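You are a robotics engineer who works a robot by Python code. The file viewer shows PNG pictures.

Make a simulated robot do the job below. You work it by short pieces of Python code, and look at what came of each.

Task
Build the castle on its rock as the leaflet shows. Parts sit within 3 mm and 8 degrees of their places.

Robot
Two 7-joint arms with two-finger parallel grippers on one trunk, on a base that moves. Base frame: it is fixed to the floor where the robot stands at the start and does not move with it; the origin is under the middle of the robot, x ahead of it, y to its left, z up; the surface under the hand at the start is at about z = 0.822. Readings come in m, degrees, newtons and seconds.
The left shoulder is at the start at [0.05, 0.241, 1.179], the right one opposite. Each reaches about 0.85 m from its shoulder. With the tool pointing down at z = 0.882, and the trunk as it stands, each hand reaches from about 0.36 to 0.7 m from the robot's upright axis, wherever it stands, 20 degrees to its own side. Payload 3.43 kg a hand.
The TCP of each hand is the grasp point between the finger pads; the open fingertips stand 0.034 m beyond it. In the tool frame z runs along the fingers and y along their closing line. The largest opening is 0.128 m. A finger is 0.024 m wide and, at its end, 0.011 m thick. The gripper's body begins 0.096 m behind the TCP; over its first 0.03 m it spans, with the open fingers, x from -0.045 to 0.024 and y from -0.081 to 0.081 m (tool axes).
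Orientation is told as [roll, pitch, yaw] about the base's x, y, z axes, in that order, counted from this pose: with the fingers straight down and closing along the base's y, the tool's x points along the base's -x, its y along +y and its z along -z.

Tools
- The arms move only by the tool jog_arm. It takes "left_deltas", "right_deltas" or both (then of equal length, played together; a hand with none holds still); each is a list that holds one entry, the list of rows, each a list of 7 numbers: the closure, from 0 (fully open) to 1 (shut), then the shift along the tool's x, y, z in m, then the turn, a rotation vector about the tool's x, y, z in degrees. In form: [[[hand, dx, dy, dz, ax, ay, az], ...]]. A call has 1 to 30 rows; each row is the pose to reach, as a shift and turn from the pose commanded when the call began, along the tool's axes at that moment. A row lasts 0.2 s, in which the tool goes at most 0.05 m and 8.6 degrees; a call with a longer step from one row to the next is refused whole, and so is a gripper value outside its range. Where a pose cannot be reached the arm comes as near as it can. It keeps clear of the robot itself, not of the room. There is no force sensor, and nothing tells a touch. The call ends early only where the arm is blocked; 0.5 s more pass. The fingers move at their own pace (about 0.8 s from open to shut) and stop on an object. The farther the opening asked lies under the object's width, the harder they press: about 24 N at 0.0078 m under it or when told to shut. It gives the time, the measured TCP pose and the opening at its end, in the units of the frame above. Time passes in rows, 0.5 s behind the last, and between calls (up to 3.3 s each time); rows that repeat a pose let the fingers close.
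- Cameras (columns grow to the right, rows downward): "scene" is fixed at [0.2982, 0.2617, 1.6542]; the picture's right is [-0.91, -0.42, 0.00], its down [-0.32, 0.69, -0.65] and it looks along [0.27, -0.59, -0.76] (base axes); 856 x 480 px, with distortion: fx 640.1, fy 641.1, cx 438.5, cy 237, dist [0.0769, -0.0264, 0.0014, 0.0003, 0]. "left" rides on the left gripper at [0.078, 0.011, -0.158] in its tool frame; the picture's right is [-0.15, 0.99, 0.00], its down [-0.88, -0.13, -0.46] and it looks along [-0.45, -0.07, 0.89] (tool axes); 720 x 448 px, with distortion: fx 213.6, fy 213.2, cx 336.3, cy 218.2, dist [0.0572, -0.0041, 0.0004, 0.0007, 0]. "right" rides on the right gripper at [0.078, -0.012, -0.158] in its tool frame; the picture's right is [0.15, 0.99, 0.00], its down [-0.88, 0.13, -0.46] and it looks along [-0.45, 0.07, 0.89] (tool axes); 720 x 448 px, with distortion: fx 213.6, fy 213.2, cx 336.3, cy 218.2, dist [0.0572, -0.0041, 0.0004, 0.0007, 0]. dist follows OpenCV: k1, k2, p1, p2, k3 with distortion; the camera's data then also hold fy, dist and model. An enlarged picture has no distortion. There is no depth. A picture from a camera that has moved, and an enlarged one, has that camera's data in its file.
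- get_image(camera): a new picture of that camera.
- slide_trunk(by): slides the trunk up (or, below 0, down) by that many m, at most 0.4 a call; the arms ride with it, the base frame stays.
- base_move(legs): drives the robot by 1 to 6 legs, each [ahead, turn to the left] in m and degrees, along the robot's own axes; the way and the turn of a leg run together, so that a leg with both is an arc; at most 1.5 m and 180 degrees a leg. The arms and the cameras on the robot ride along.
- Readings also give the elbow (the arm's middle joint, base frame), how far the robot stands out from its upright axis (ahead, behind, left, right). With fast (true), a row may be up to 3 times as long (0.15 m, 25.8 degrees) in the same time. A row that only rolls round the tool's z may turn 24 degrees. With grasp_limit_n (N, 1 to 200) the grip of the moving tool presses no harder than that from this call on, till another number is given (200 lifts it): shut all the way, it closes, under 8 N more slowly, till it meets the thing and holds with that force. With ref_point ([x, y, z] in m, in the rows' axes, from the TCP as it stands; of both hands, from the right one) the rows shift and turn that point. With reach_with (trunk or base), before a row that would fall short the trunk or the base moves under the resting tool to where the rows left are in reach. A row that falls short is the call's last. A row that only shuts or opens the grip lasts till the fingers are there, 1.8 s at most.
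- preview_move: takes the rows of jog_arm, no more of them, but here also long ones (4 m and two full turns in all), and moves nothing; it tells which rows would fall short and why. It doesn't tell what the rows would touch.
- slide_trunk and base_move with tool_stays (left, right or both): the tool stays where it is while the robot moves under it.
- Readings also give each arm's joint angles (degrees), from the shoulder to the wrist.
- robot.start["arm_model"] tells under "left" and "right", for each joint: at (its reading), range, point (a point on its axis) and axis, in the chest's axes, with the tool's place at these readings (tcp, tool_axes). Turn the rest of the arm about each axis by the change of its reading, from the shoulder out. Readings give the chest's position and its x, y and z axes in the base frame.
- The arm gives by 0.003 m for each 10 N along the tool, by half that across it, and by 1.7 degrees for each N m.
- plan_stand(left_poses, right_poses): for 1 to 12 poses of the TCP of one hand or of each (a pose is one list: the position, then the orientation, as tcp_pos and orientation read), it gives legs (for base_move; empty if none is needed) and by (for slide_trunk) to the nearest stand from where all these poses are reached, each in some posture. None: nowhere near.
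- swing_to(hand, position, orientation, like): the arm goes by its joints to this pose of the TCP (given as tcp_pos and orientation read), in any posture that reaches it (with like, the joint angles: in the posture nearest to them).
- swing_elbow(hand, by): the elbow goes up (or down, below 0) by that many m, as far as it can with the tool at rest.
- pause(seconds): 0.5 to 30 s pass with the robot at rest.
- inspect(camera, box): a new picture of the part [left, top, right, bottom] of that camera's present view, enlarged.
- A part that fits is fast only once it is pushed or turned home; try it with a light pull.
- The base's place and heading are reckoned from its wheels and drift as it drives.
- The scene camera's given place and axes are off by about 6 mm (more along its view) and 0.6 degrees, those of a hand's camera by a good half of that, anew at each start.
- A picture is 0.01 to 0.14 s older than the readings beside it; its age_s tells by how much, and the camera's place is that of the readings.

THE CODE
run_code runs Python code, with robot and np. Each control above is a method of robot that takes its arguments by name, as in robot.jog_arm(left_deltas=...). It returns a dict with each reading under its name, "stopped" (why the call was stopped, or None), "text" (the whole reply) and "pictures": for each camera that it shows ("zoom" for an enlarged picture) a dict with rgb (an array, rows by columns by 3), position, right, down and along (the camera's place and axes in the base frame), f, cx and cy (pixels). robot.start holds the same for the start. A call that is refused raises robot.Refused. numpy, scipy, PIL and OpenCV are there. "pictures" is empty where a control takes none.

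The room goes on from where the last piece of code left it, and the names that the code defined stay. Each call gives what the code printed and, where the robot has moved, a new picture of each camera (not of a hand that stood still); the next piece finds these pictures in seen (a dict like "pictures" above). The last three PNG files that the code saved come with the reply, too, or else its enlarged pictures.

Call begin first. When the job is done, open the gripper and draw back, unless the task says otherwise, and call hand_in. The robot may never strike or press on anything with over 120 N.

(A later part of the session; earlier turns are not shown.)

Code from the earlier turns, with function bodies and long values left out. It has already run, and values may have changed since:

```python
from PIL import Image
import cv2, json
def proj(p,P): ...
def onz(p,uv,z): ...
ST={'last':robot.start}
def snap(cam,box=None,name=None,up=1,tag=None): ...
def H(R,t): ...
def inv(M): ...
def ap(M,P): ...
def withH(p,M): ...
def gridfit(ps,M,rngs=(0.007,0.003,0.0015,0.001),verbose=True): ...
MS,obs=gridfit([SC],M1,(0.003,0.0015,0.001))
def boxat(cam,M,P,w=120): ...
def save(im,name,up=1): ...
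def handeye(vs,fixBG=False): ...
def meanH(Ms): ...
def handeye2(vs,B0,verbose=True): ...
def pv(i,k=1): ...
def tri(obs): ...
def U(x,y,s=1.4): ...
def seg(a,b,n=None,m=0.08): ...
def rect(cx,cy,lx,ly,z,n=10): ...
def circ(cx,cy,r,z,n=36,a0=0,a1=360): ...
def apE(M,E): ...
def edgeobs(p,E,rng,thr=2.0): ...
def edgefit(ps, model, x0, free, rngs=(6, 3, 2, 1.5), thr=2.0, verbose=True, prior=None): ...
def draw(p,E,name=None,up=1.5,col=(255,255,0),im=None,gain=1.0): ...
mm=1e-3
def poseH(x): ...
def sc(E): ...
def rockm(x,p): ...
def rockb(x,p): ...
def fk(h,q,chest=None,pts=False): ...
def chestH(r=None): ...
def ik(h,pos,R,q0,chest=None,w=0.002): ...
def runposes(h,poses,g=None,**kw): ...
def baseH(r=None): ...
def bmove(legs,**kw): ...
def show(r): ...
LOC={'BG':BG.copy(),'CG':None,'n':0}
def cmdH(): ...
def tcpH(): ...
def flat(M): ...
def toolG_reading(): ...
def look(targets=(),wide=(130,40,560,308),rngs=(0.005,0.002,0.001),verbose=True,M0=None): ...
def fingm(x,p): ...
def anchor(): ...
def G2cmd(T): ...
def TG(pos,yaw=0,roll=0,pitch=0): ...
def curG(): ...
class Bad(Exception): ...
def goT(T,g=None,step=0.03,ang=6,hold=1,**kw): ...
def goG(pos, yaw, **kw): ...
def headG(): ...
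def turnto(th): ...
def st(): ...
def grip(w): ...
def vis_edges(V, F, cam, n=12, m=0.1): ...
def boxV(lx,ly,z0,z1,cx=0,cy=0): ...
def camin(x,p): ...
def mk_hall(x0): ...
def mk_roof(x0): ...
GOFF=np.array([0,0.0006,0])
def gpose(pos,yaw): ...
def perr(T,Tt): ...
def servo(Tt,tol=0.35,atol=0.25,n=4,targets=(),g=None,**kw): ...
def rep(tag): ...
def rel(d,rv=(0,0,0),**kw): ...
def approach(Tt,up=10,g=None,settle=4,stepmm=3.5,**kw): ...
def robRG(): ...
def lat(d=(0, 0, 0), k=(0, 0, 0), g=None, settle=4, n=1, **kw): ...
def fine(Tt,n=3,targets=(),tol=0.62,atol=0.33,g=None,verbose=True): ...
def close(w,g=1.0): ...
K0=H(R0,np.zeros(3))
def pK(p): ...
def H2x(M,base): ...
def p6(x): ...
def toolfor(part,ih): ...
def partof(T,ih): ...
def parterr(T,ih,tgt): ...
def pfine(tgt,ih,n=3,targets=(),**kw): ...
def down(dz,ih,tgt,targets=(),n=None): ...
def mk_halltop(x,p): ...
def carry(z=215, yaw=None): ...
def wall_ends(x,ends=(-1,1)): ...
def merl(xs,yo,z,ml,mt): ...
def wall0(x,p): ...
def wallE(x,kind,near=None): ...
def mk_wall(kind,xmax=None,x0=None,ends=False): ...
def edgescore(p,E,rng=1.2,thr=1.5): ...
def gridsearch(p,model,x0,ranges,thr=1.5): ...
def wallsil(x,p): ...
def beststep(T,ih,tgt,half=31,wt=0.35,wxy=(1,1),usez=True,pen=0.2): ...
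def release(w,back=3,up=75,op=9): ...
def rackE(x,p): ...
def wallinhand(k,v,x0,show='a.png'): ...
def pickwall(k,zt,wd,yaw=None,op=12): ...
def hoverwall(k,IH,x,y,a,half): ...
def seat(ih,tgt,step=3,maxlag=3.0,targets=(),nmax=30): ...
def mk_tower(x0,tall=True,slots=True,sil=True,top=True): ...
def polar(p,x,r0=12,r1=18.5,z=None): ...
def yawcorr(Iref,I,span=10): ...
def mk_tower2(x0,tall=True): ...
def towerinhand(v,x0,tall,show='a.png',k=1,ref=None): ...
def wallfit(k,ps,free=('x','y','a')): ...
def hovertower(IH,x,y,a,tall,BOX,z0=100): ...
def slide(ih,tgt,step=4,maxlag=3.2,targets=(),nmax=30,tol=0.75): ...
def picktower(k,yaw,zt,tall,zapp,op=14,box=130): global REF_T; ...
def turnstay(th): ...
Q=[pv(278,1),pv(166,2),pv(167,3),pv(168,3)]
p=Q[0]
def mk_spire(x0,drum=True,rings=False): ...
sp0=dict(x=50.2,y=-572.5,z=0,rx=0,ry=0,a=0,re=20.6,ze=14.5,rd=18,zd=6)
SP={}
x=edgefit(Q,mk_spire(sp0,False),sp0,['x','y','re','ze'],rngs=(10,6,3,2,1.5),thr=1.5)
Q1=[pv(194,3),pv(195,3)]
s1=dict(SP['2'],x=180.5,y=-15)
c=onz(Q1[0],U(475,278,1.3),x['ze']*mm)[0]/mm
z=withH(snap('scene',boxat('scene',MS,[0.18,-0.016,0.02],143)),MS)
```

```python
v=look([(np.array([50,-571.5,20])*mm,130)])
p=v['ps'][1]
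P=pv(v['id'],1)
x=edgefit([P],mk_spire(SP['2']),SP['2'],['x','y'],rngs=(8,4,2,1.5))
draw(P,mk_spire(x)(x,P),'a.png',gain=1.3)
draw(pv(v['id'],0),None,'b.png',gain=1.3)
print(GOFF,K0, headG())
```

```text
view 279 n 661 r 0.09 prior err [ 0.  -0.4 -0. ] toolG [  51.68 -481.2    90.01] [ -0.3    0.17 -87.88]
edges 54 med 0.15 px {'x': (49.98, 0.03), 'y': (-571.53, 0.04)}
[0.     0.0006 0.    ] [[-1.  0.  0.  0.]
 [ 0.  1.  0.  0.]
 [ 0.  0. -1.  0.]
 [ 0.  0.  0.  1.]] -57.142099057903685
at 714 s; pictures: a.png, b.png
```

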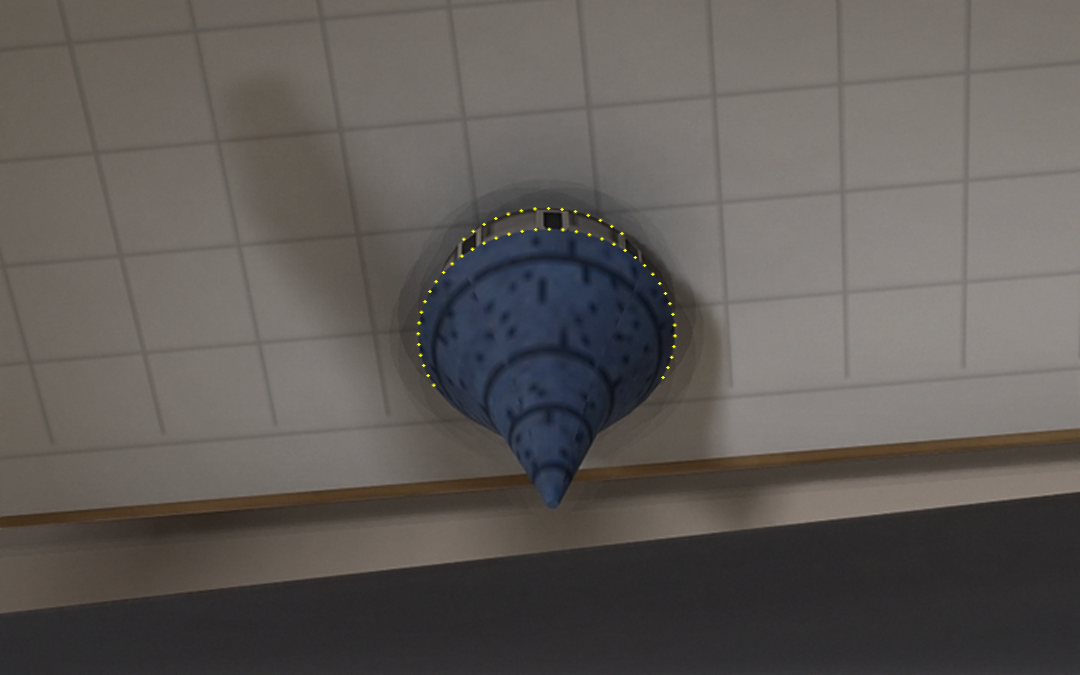

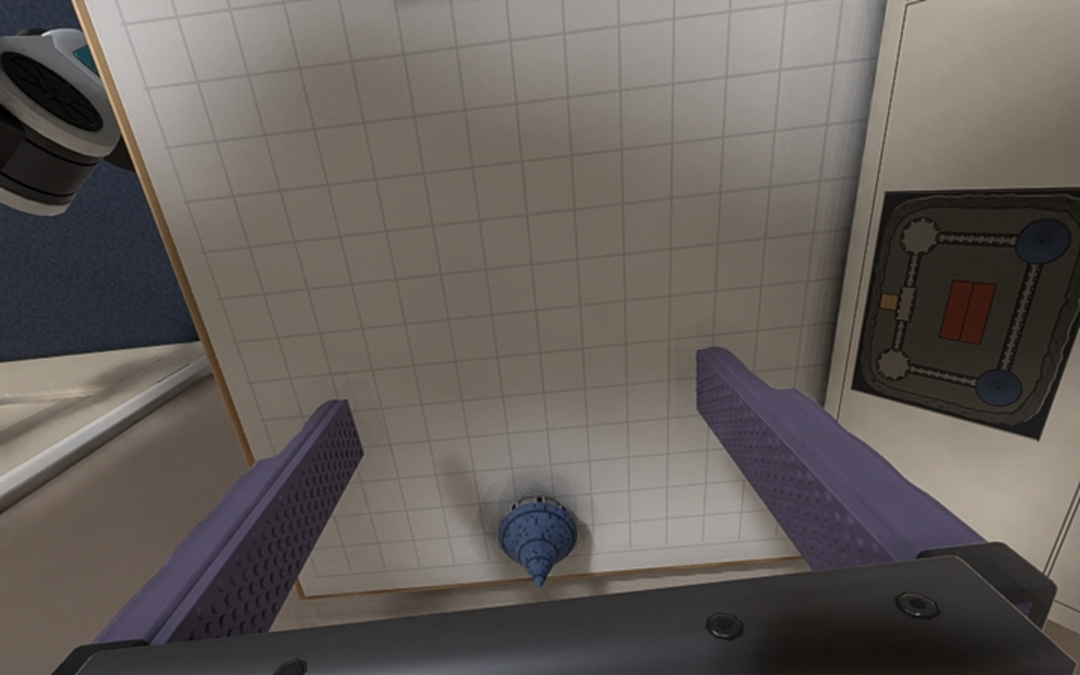

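```python
SP['2']=x
def spose(s,yaw,pitch=0,dz=0,reach=26):
    T=TG([s['x'],s['y'],s['z']+17.2+dz],yaw,0,pitch)
    return T@H(np.eye(3),np.array([0,0,-reach*mm]))@H(np.eye(3),-GOFF)
Th=spose(SP['2'],-88,-6,dz=60)
print((Th[:3,3]/mm).round(1),Th[:3,2].round(3))
goT(TG([51,-510,104],-88,0,-6),g=grip(62))
goT(Th,step=0.015)
st()
v=look([(np.array([50,-571.5,20])*mm,130)])
P=pv(v['id'],1)
x=edgefit([P],mk_spire(SP['2']),SP['2'],['x','y'],rngs=(8,4,2,1.5))
draw(P,mk_spire(x)(x,P),'a.png',gain=1.3)
```

```text
[  49.3 -568.8  103.1] [ 0.004 -0.104 -0.995]
toolG(read) [  48.5 -568.7  104.6] [ -0.   -5.9 -87.8] w 0.062 q [87.0, 27.0, -89.2, 74.2, -94.2, 83.0, -163.5] elbG [ 0.1  -0.25  0.35]
view 280 n 469 r 0.12 prior err [-1.   1.  -1.1] toolG [  47.5  -567.7   103.54] [  0.19  -5.94 -87.88]
edges 40 med 0.14 px {'x': (49.91, 0.03), 'y': (-571.62, 0.03)}
at 716 s; pictures: scene, left, a.png
```

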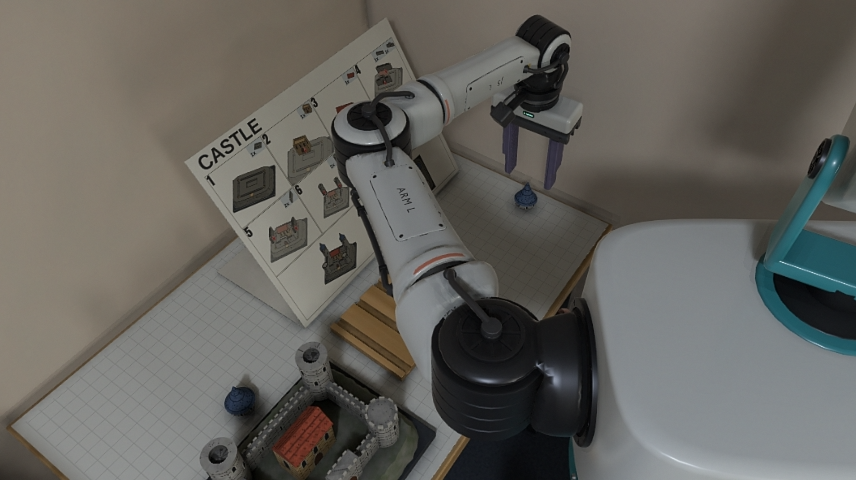

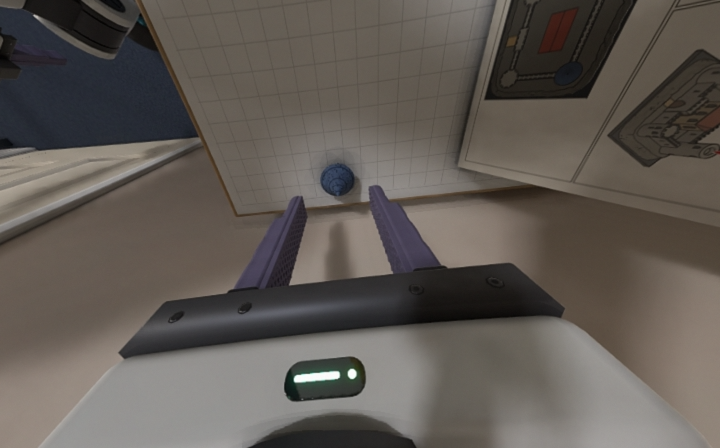

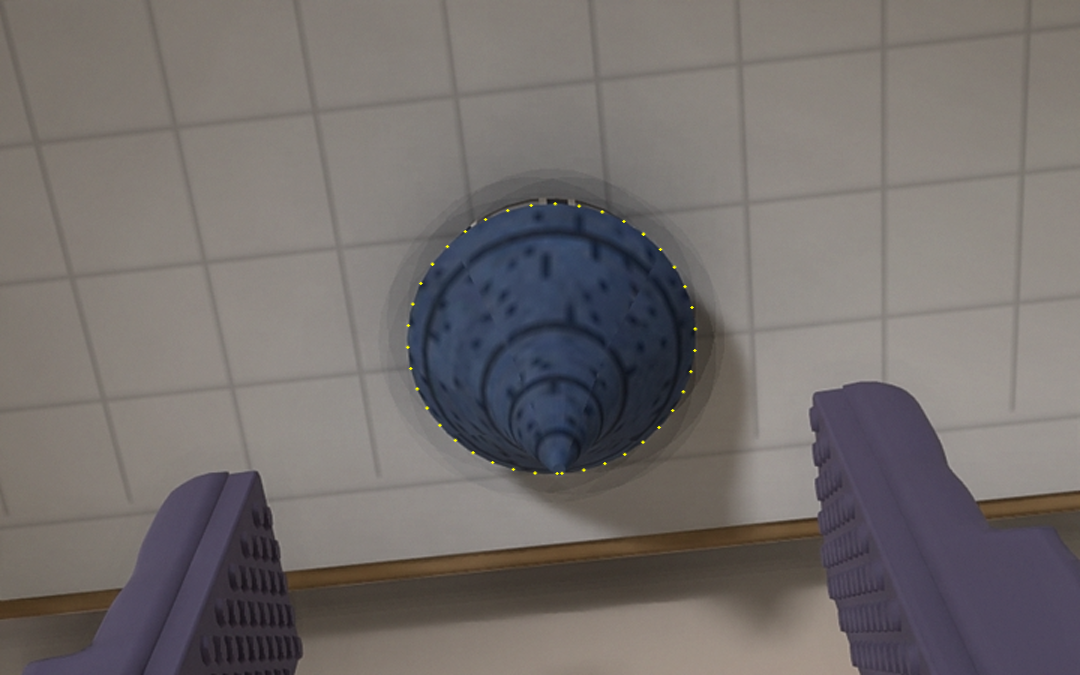

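```python
SP['2']=x
goT(spose(SP['2'],-88,-6,dz=25),step=0.012)
v=fine(spose(SP['2'],-88,-6,dz=25),n=1)
goT(spose(SP['2'],-88,-6,dz=0),step=0.008,hold=3)
v=fine(spose(SP['2'],-88,-6,dz=0),n=2)
v=look([(np.array([50,-571.5,20])*mm,130)])
P=pv(v['id'],1)
x=edgefit([P],mk_spire(SP['2']),SP['2'],['x','y'],rngs=(8,4,2,1.5))
draw(P,mk_spire(x)(x,P),'a.png',gain=1.3)
st()
```

```text
fine 281 errG [-1.55 -0.77 -0.95] [-0.06 -0.12 -0.43]
 fine 282 errG [ 0.34  0.51 -0.07] [-0.07 -0.12  0.09]
 fine 283 errG [ 1.47 -1.34 -0.29] [-0.08 -0.13  0.08]
 fine 284 errG [ 0.4   0.4  -0.35] [-0.06 -0.13  0.09]
view 285 n 359 r 0.04 prior err [ 0.1  0.1 -0.1] toolG [  49.57 -568.53   42.7 ] [  0.14  -6.06 -87.93]
edges 40 med 0.16 px {'x': (49.99, 0.02), 'y': (-571.63, 0.03)}
toolG(read) [  49.5 -568.6   42.8] [  0.3  -6.  -87.9] w 0.062 q [81.4, 25.9, -91.3, 71.6, -97.5, 77.0, -164.6] elbG [ 0.1  -0.25  0.32]
at 721 s; pictures: scene, left, a.png
```

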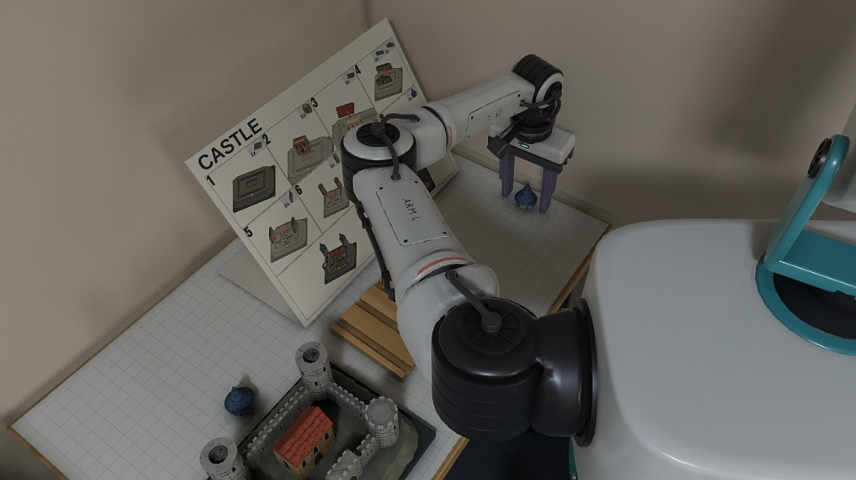

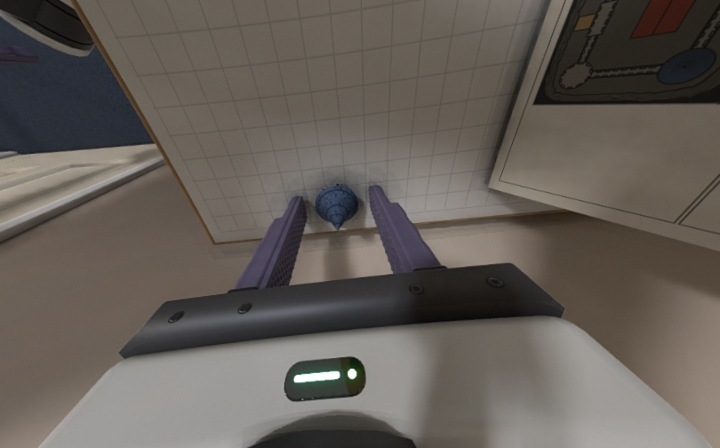

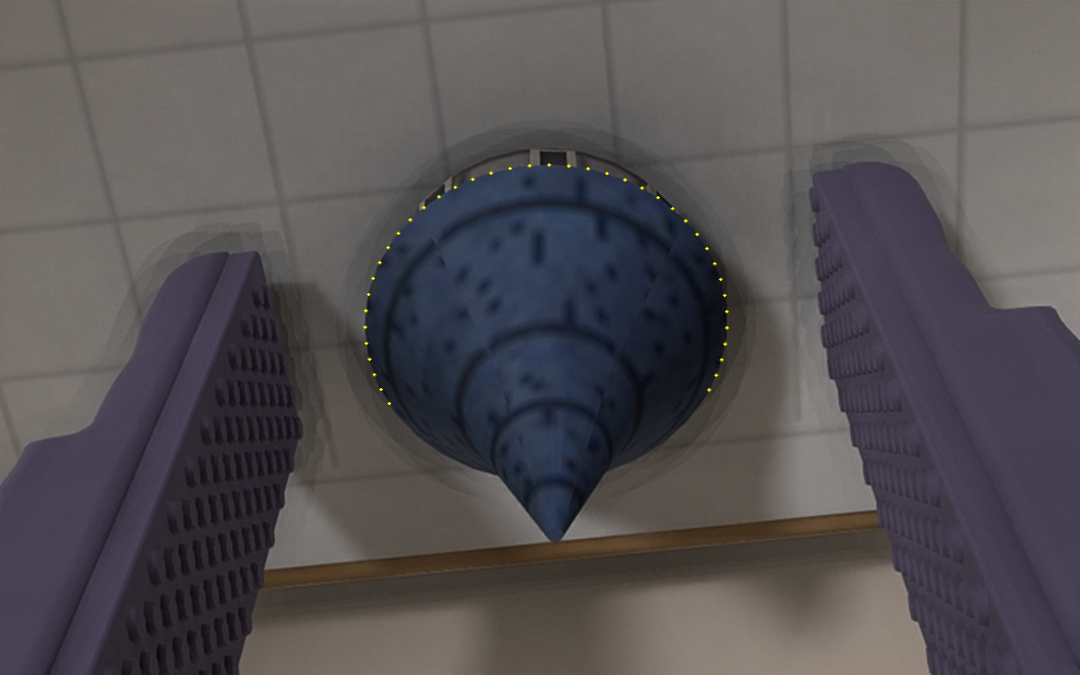

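```python
SP['2']=x
P0=P
def tippix(P,guess,rad=25):
    # lowest dark-blue point along the projected axis
    pass
close(41)
v=look([(np.array([50,-571.5,20])*mm,130)])
P=pv(v['id'],1)
x=edgefit([P],mk_spire(SP['2']),SP['2'],['x','y'],rngs=(8,4,2,1.5))
E=np.vstack([mk_spire(x)(x,P)[:,:3],ap(poseH(x),np.array([[0,0,z*mm] for z in (50,52,54,56,58)]))])
draw(P,E,'a.png',gain=1.3)
E=np.vstack([mk_spire(x)(SP['2'],P0)[:,:3],ap(poseH(SP['2']),np.array([[0,0,z*mm] for z in (50,52,54,56,58)]))])
draw(P0,E,'b.png',gain=1.3)
```

```text
width 0.039
view 286 n 377 r 0.05 prior err [ 0.1  0.1 -0. ] toolG [  49.59 -568.53   42.64] [  0.14  -6.06 -87.93]
edges 36 med 0.24 px {'x': (50.19, 0.03), 'y': (-571.6, 0.03)}
at 725 s; pictures: scene, left, a.png, b.png
```

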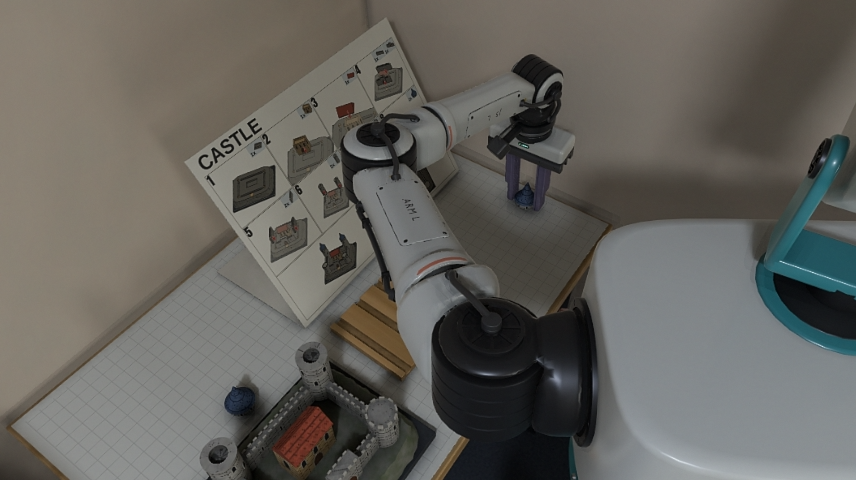

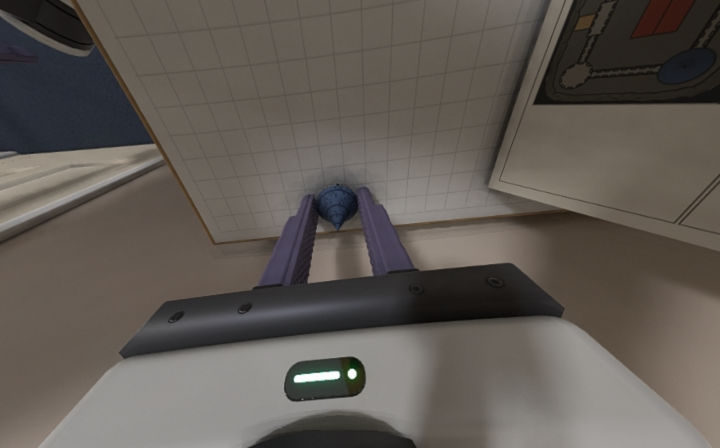

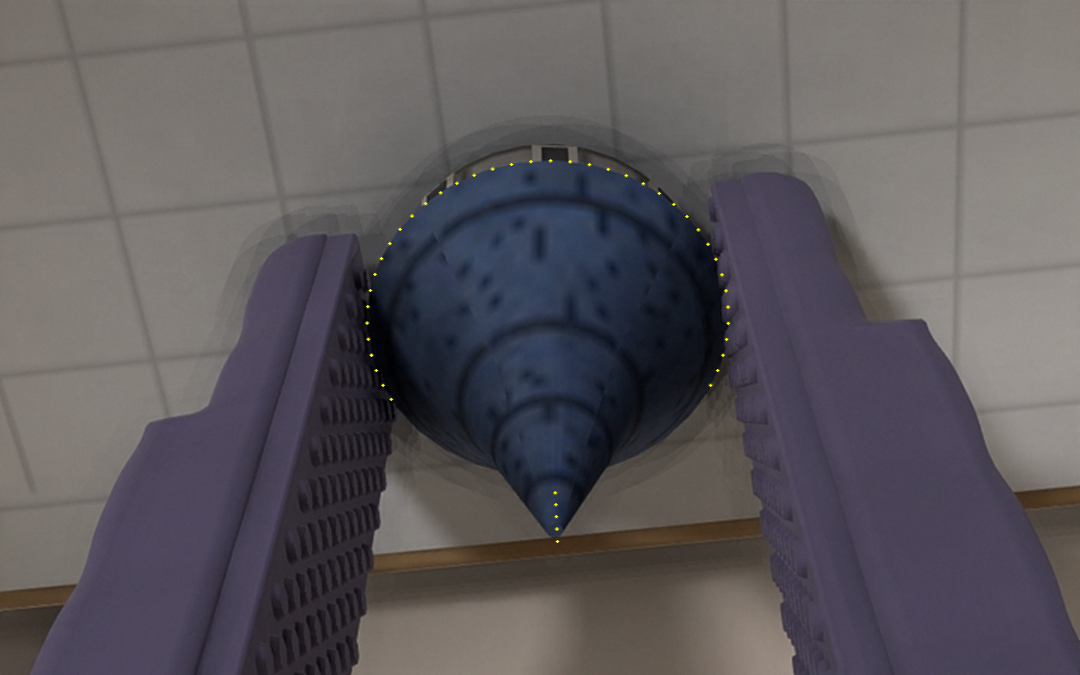

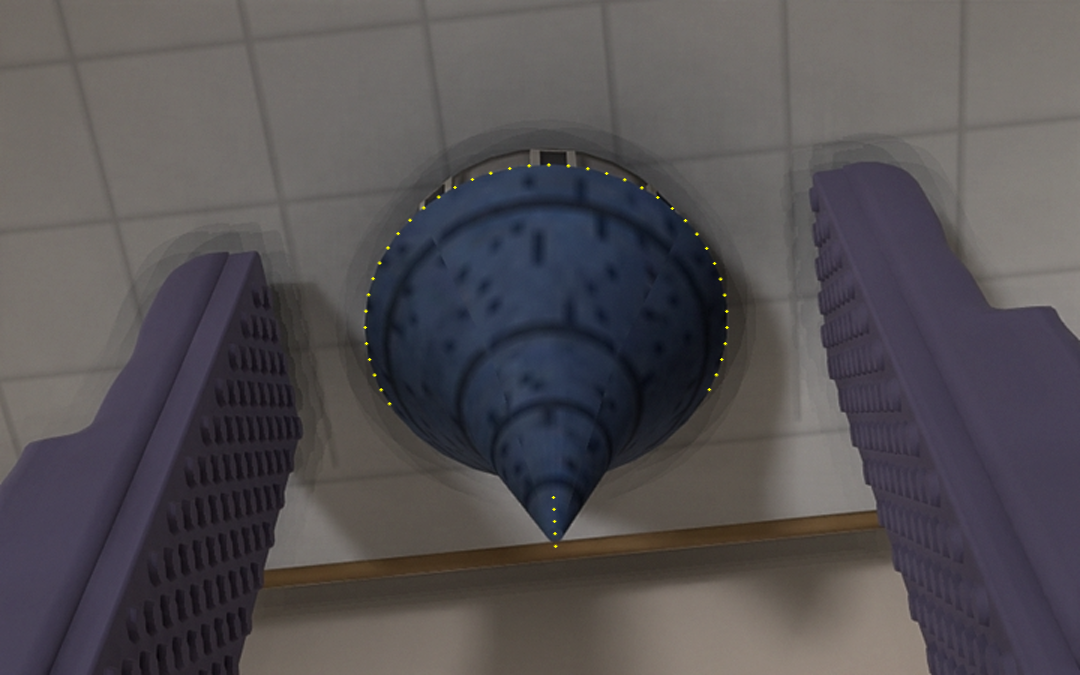

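```python
part=dict(x); IH=H2x(K0@inv(v['T'])@poseH(part),part); print(IH)
Kref=pK(v['ps'][1])
lat((0,0,15),n=5); lat((0,0,45),n=4)
goT(TG([45,-490,150],-88,0,-6),step=0.02)
def spireK(name='a.png'):
    c=ap(toolG_reading()@K0@poseH(IH),np.array([0,0,20*mm]))
    v=look([(c,130)],verbose=False)
    Pk=pK(v['ps'][1])
    y=edgefit([Pk],mk_spire(IH,drum=False),IH,['x','y'],rngs=(6,3,2,1.5))
    E=np.vstack([mk_spire(IH)(IH,Pk)[:,:3],ap(poseH(IH),np.array([[0,0,57.5*mm]]))])
    draw(Pk,E,name,gain=1.3)
    print('shift',round(y['x']-IH['x'],2),round(y['y']-IH['y'],2),'w',ST['last']['left_width'])
    return v
v=spireK(); st()
```

```text
{'x': -1.439409543336767, 'y': 0.3837920711548363, 'z': -42.732701383929914, 'rx': 6.053536023781947, 'ry': 0.3596667842507594, 'a': 87.94407592953144, 're': 20.408538575804908, 'ze': 17.221512186873213, 'rd': 18.0, 'zd': 7.3950550882040025}
edges 37 med 0.25 px {'x': (-1.43, 0.03), 'y': (0.36, 0.03)}
shift 0.01 -0.03 w 0.039
toolG(read) [  46.  -490.3  151.3] [ -0.3  -6.1 -87.9] w 0.039 q [90.7, 41.2, -86.3, 95.3, -91.2, 88.3, -156.9] elbG [ 0.13 -0.18  0.36]
at 730 s; pictures: scene, left, a.png
```

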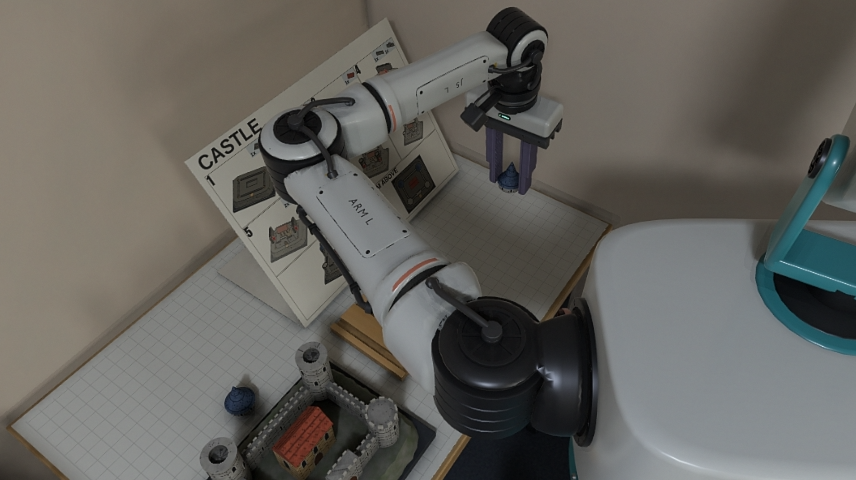

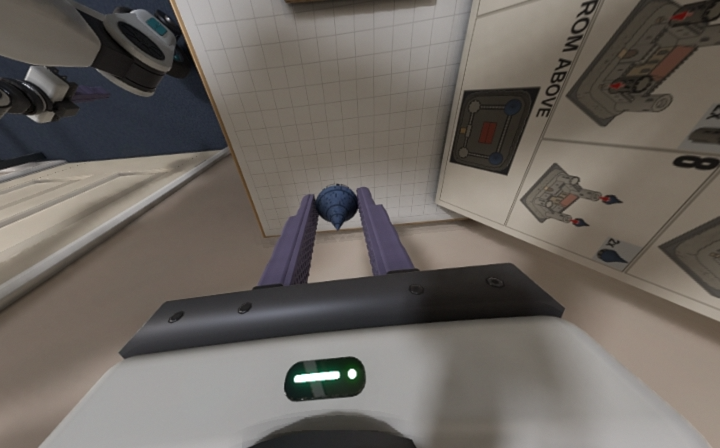

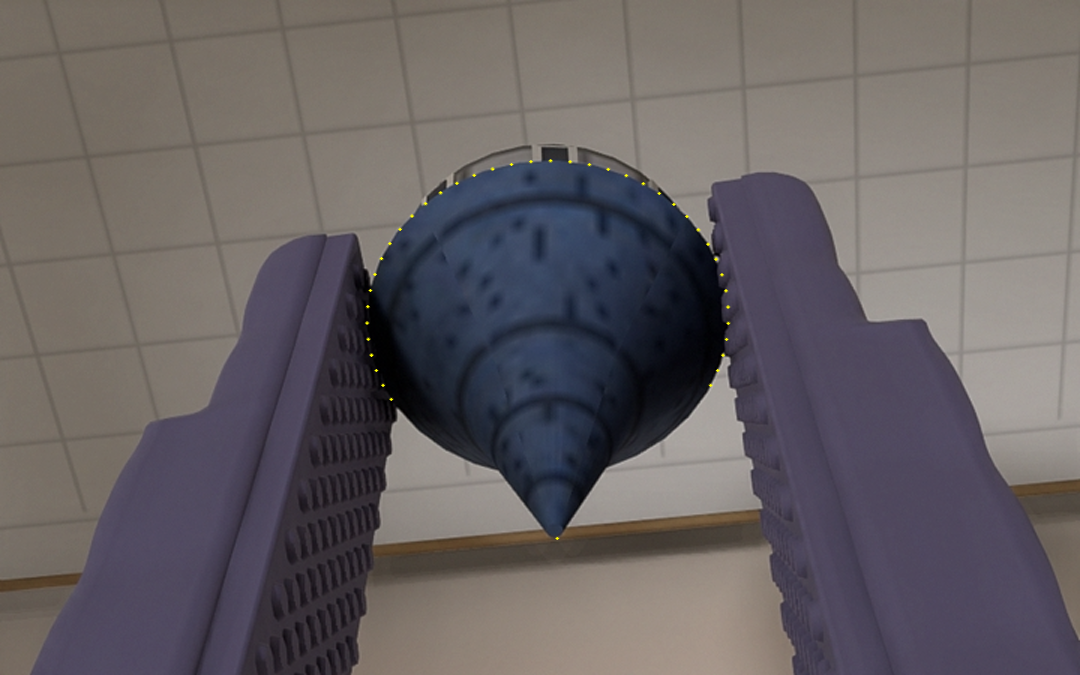

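```python
p=snap('left',[520,150,650,270]); im=np.rot90(p['rgb'],1); Image.fromarray(np.clip(im*1.4,0,255).astype(np.uint8)).resize((im.shape[1]*2,im.shape[0]*2),Image.BICUBIC).save('a.png')
Pk=pK(v['ps'][1])
def unwrap(P,x,r=18,z0=5,z1=18,a0=-180,a1=180,k=4):
    A=np.radians(np.arange(a0*k,a1*k)/k); Z=np.arange(z1,z0,-0.1)
    pts=np.stack([r*np.cos(A)[None]+0*Z[:,None],r*np.sin(A)[None]+0*Z[:,None],Z[:,None]+0*A[None]],-1).reshape(-1,3)*mm
    u=proj(P,ap(poseH(x),pts)).reshape(len(Z),len(A),2).astype(np.float32)
    return cv2.remap(P['rgb'],u[...,0],u[...,1],cv2.INTER_CUBIC)
im=unwrap(Pk,IH,a0=0,a1=180,k=6).copy()
for a in range(0,181,15): cv2.line(im,(a*6,110),(a*6,130),(255,255,0),1); cv2.putText(im,str(a),(a*6+2,20),0,0.5,(255,255,0))
Image.fromarray(im).save('b.png')
```

```text
at 730 s; pictures: a.png, b.png
```

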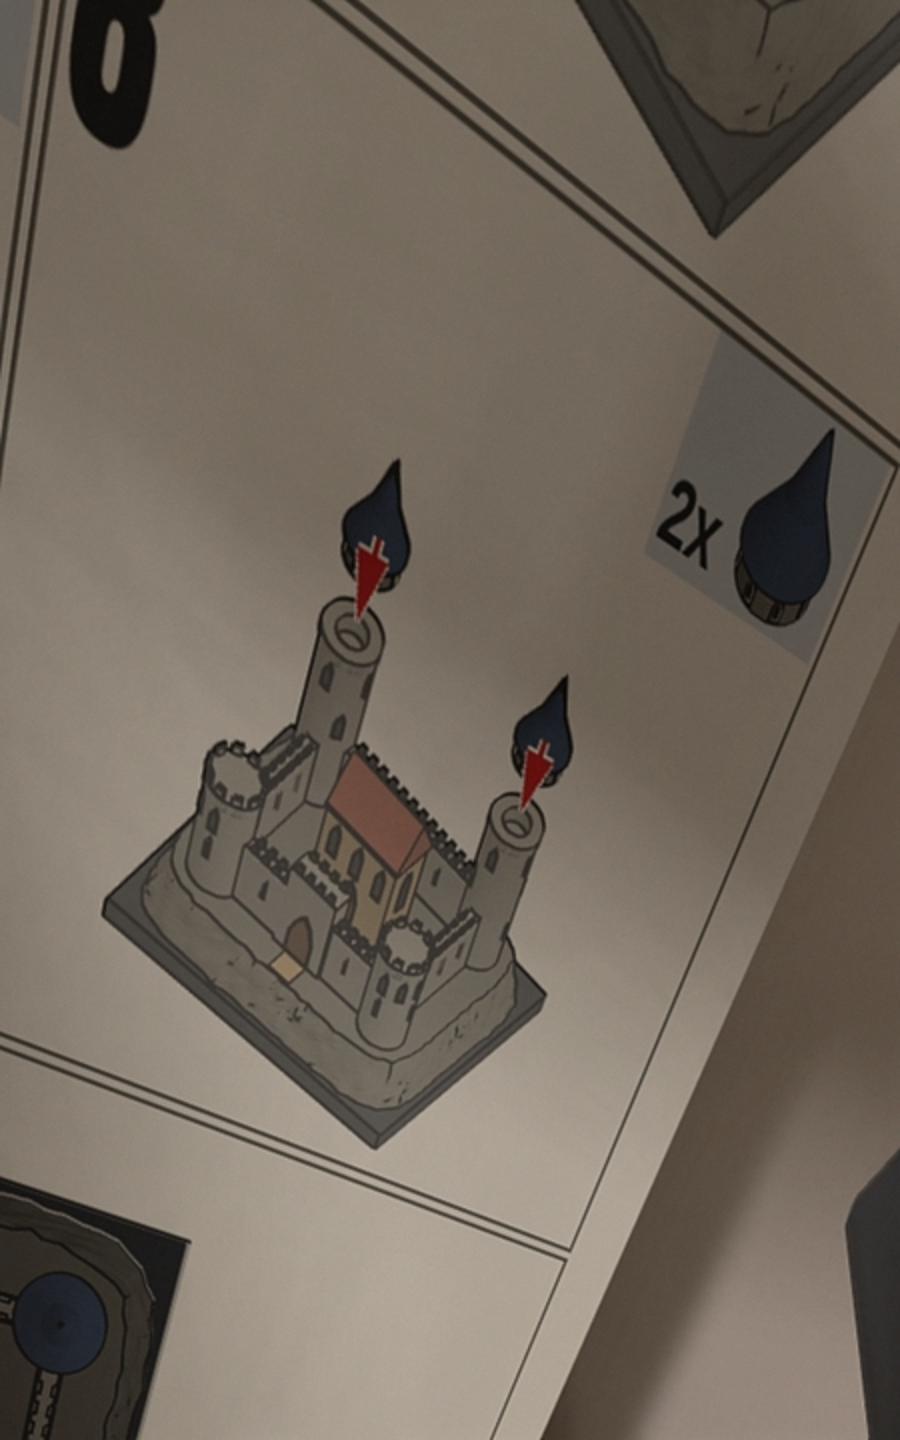

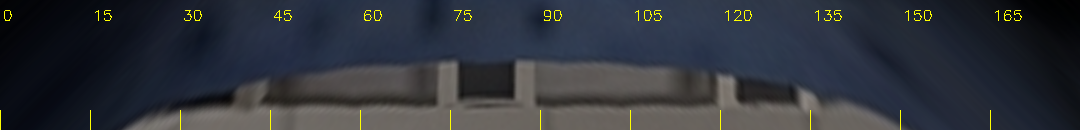

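```python
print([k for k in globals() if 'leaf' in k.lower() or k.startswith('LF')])
p=snap('left',[565,185,645,270]); 
im=np.rot90(p['rgb'],1); print(im.shape, p['f'])
Image.fromarray(np.clip(im.astype(float)*2.0,0,255).astype(np.uint8)).resize((im.shape[1]*2,im.shape[0]*2),Image.BICUBIC).save('a.png')
```

```text
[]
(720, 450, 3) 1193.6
at 730 s; pictures: a.png
```

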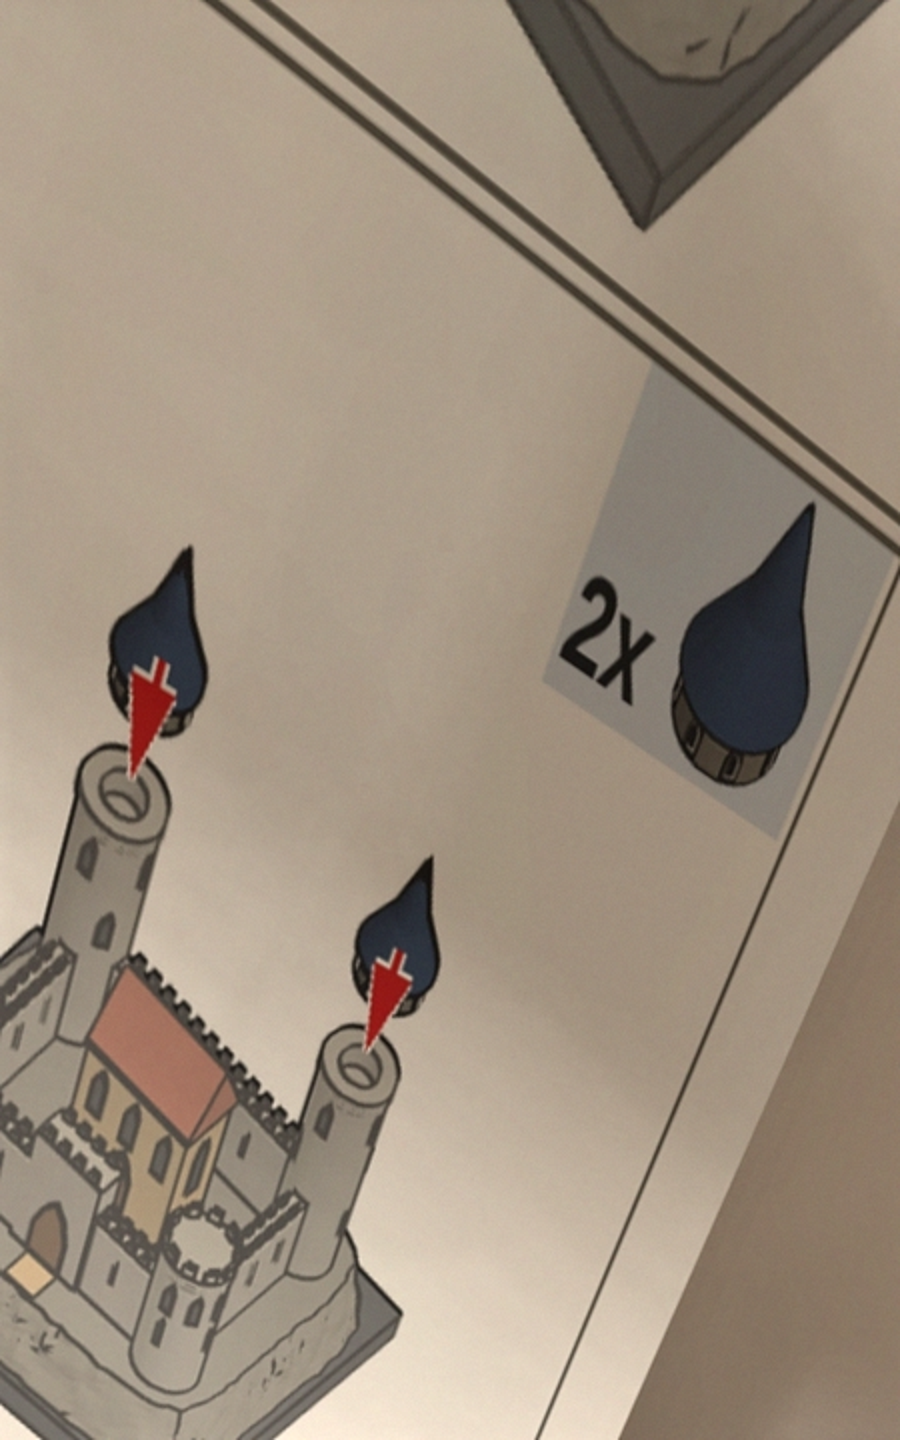

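```python
goT(TG([20,-440,215],-75,0,-6),step=0.025)
Pc=ap(inv(LOC['BG'])@baseH(),[0.43,0.13,0]); print(Pc)
goT(TG([Pc[0]/mm,Pc[1]/mm,235],headG(),0,-6),step=0.025); LOC['yaw']=headG()
st()
turnto(3)
v=look(rngs=(0.008,0.004,0.002,0.001)); st()
```

```text
[-0.0399 -0.4547 -0.8231]
toolG(read) [ -39.1 -453.4  233.3] [  0.2  -5.8 -57.1] w 0.039 q [100.1, 36.6, -82.0, 108.7, -83.4, 99.0, -107.3] elbG [ 0.13 -0.2   0.41]
base [0.1409, -0.0384, -7.3] stands out [0.465, 0.28, 0.471, 0.388] stopped None
headG 3.3 baseG [-0.3894 -0.1633] toolG [ 35.  -8. 233.] [ 0. -6.  3.]
view 288 n 651 r 0.05 prior err [ 0.8 -5.2  0.4] toolG [ 36.11 -13.21 233.62] [ 0.16 -5.96  2.35]
toolG(read) [ 36.1 -13.2 233.6] [ 0.1 -5.9  2.4] w 0.039 q [100.1, 36.6, -82.0, 108.8, -83.4, 99.0, -107.4] elbG [-0.1   0.25  0.41]
at 735 s; pictures: scene, right, left, 1006_zoom.png
```

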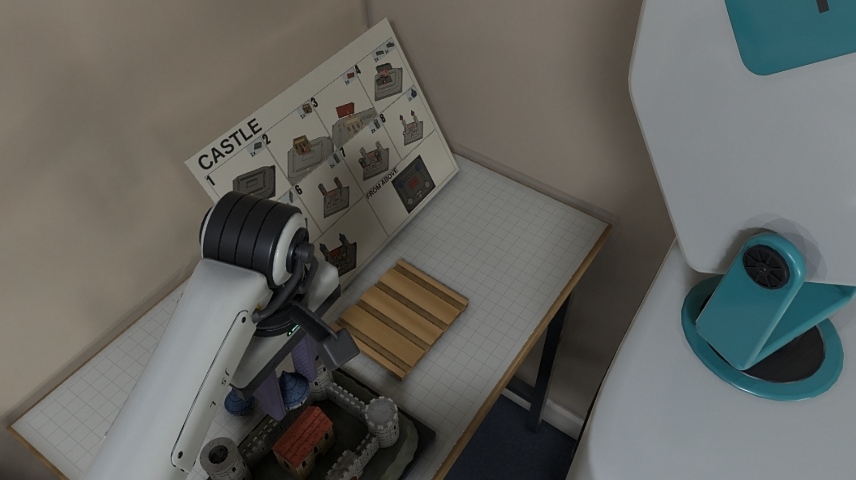

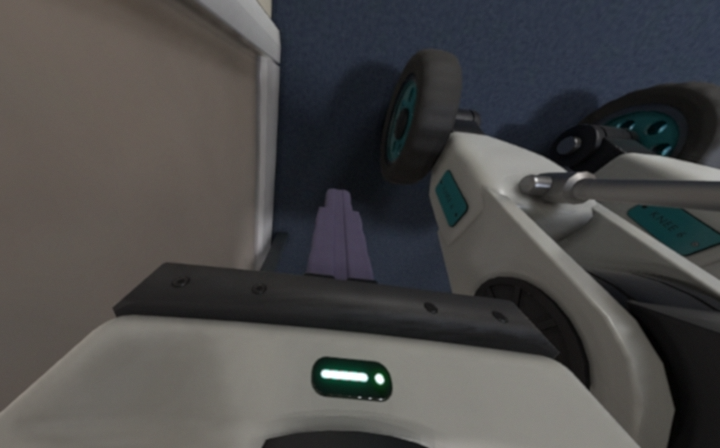

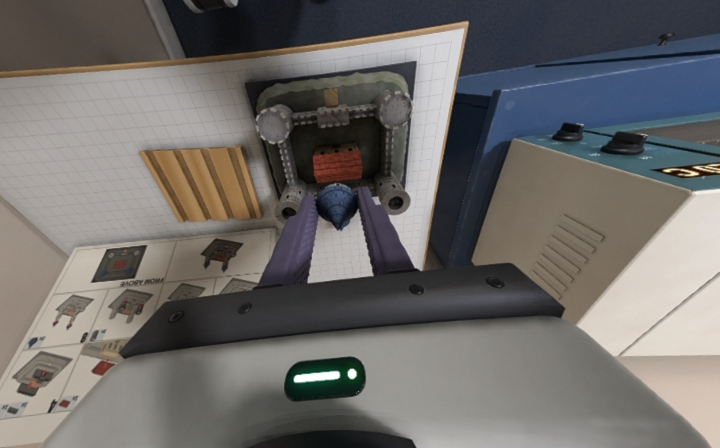

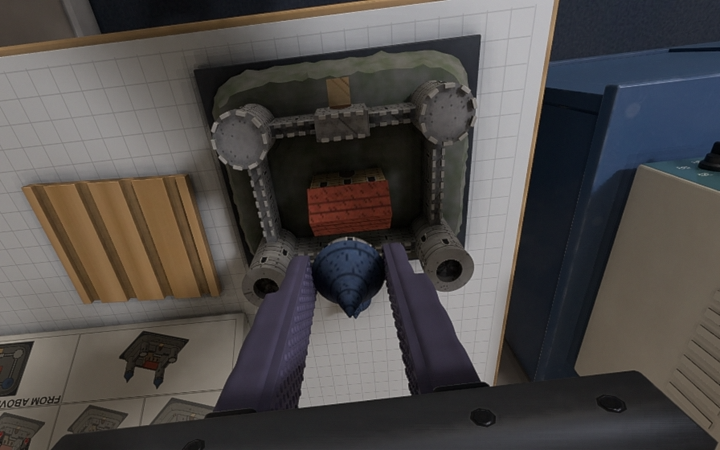

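```python
tgt=dict(IH); tgt.update(x=92.2,y=-84.7,z=118.,rx=0,ry=0,a=99.)
def at(t,**k):
    d=dict(t)
    for a,b in k.items(): d[a]+=b
    return d
goT(toolfor(at(tgt,x=25,z=62),IH),step=0.02); LOC['yaw']=11
C=np.array([92.2,-84.7,124])*mm
v1=look([(C,130)])
def mk_top(x,p): return apE(poseH(x),sc(np.vstack([circ(0,0,x['rh'],0,36,-180,170),circ(0,0,x['R'],0,48,-180,172.5)])))
T0=dict(x=92.2,y=-84.7,z=124.,a=0,rh=10.5,R=20.)
P1=pv(v1['id'],1)
xt=edgefit([P1],mk_top,T0,['x','y','rh','R'],rngs=(8,4,2,1.5))
draw(P1,mk_top(xt,P1),'a.png',gain=1.4)
goT(toolfor(at(tgt,x=25,y=50,z=62),IH),step=0.02)
v2=look([(C,130)]); P2=pv(v2['id'],1)
xt=edgefit([P1,P2],mk_top,xt,['x','y','z','rh','R'],rngs=(8,4,2,1.5))
draw(P2,mk_top(xt,P2),'b.png',gain=1.4)
st()
```

```text
view 289 n 648 r 0.10 prior err [ 0.3  0.7 -0.4] toolG [113.1  -84.36 222.68] [ 0.21 -6.26 11.17]
edges 82 med 0.08 px {'x': (92.0, 0.02), 'y': (-84.91, 0.02), 'rh': (10.55, 0.02), 'R': (19.97, 0.02)}
view 290 n 556 r 0.13 prior err [-0.3  0.8  0.3] toolG [115.23 -35.19 221.19] [ 0.19 -5.68 11.04]
edges 159 med 0.09 px {'x': (91.82, 0.04), 'y': (-84.92, 0.02), 'z': (124.58, 0.14), 'rh': (10.53, 0.01), 'R': (19.93, 0.02)}
toolG(read) [115.5 -35.7 221. ] [ 0.2 -5.6 11.1] w 0.039 q [98.5, 25.8, -84.6, 87.8, -88.0, 97.7, -109.5] elbG [-0.07  0.21  0.4 ]
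at 738 s; pictures: scene, left, a.png, b.png
```

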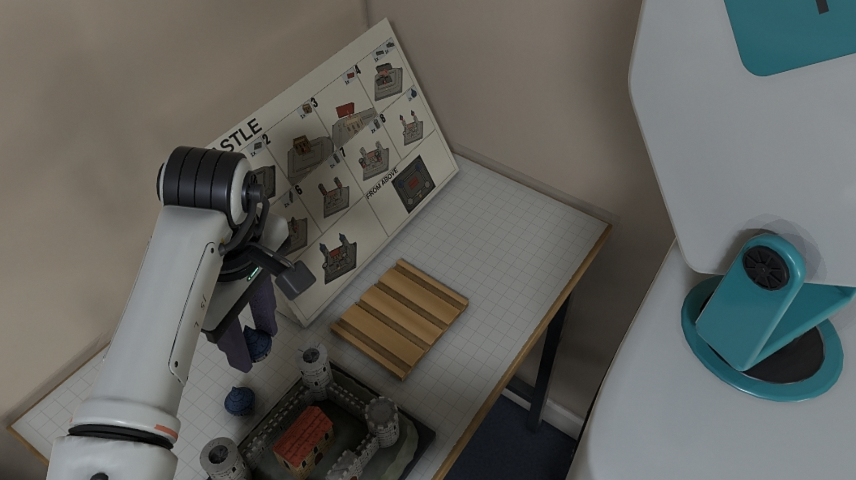

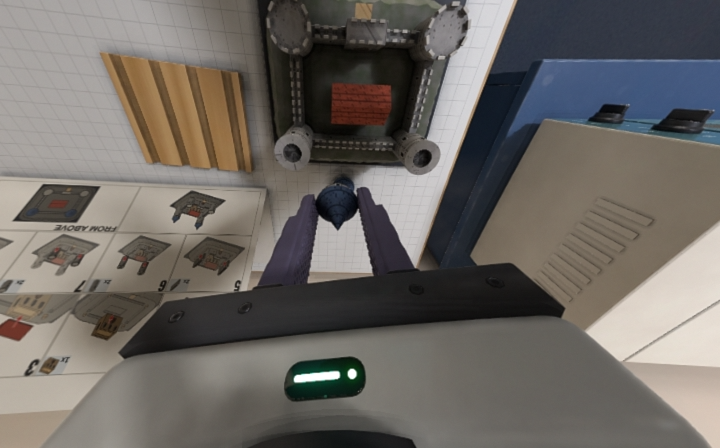

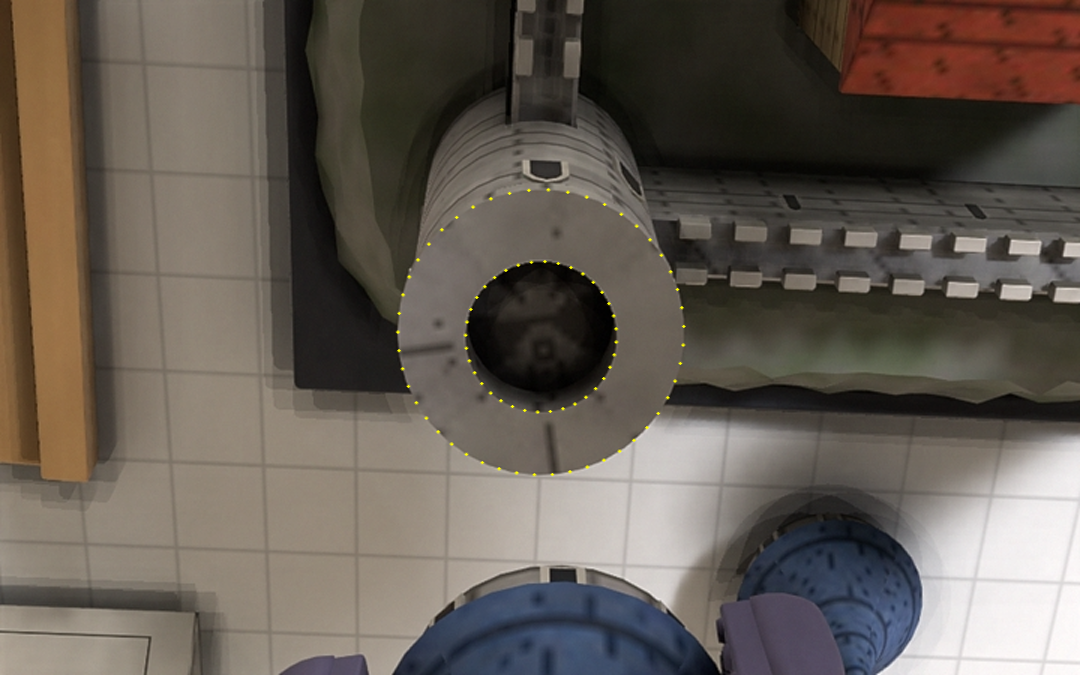

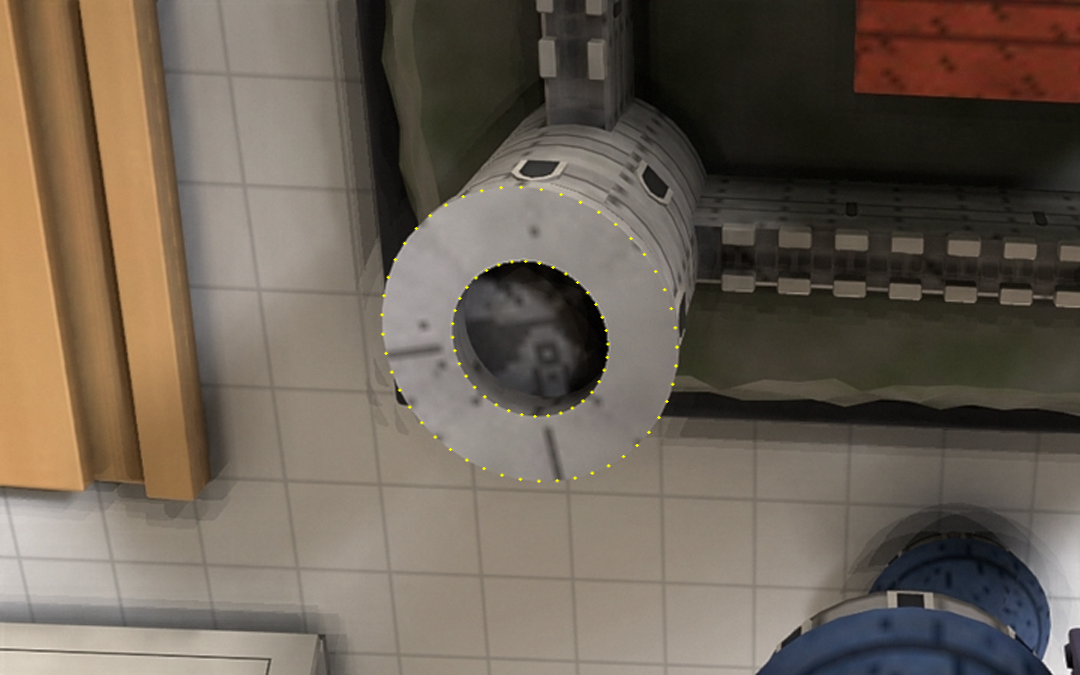

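```python
tgt.update(x=91.9,y=-84.9,z=117.5)
goT(toolfor(at(tgt,z=45),IH),step=0.015)
goT(toolfor(at(tgt,z=12),IH),step=0.008,hold=3)
v=pfine(at(tgt,z=12),IH,n=4)
v=spireK('a.png')
MSb=snap('scene',boxat('scene',MS,np.array([92,-85,135])*mm,143),'b.png',1.3)
```

```text
view 291 part err [ 0.62 -1.76  1.98] [-0.04 -0.37 -0.04] step [ 0.  2. -2.] [0. 1. 0.] -> [ 0.15  0.22 -0.04] [-0.06  0.13 -0.04]
 view 292 part err [ 0.2  -0.05 -0.64] [-0.32  0.04 -0.02] step [0. 0. 0.] [0. 0. 0.] -> [ 0.2  -0.05 -0.64] [-0.32  0.04 -0.02]
edges 39 med 0.22 px {'x': (-1.43, 0.03), 'y': (0.38, 0.03)}
shift 0.01 -0.01 w 0.039
at 742 s; pictures: scene, left, a.png, b.png
```

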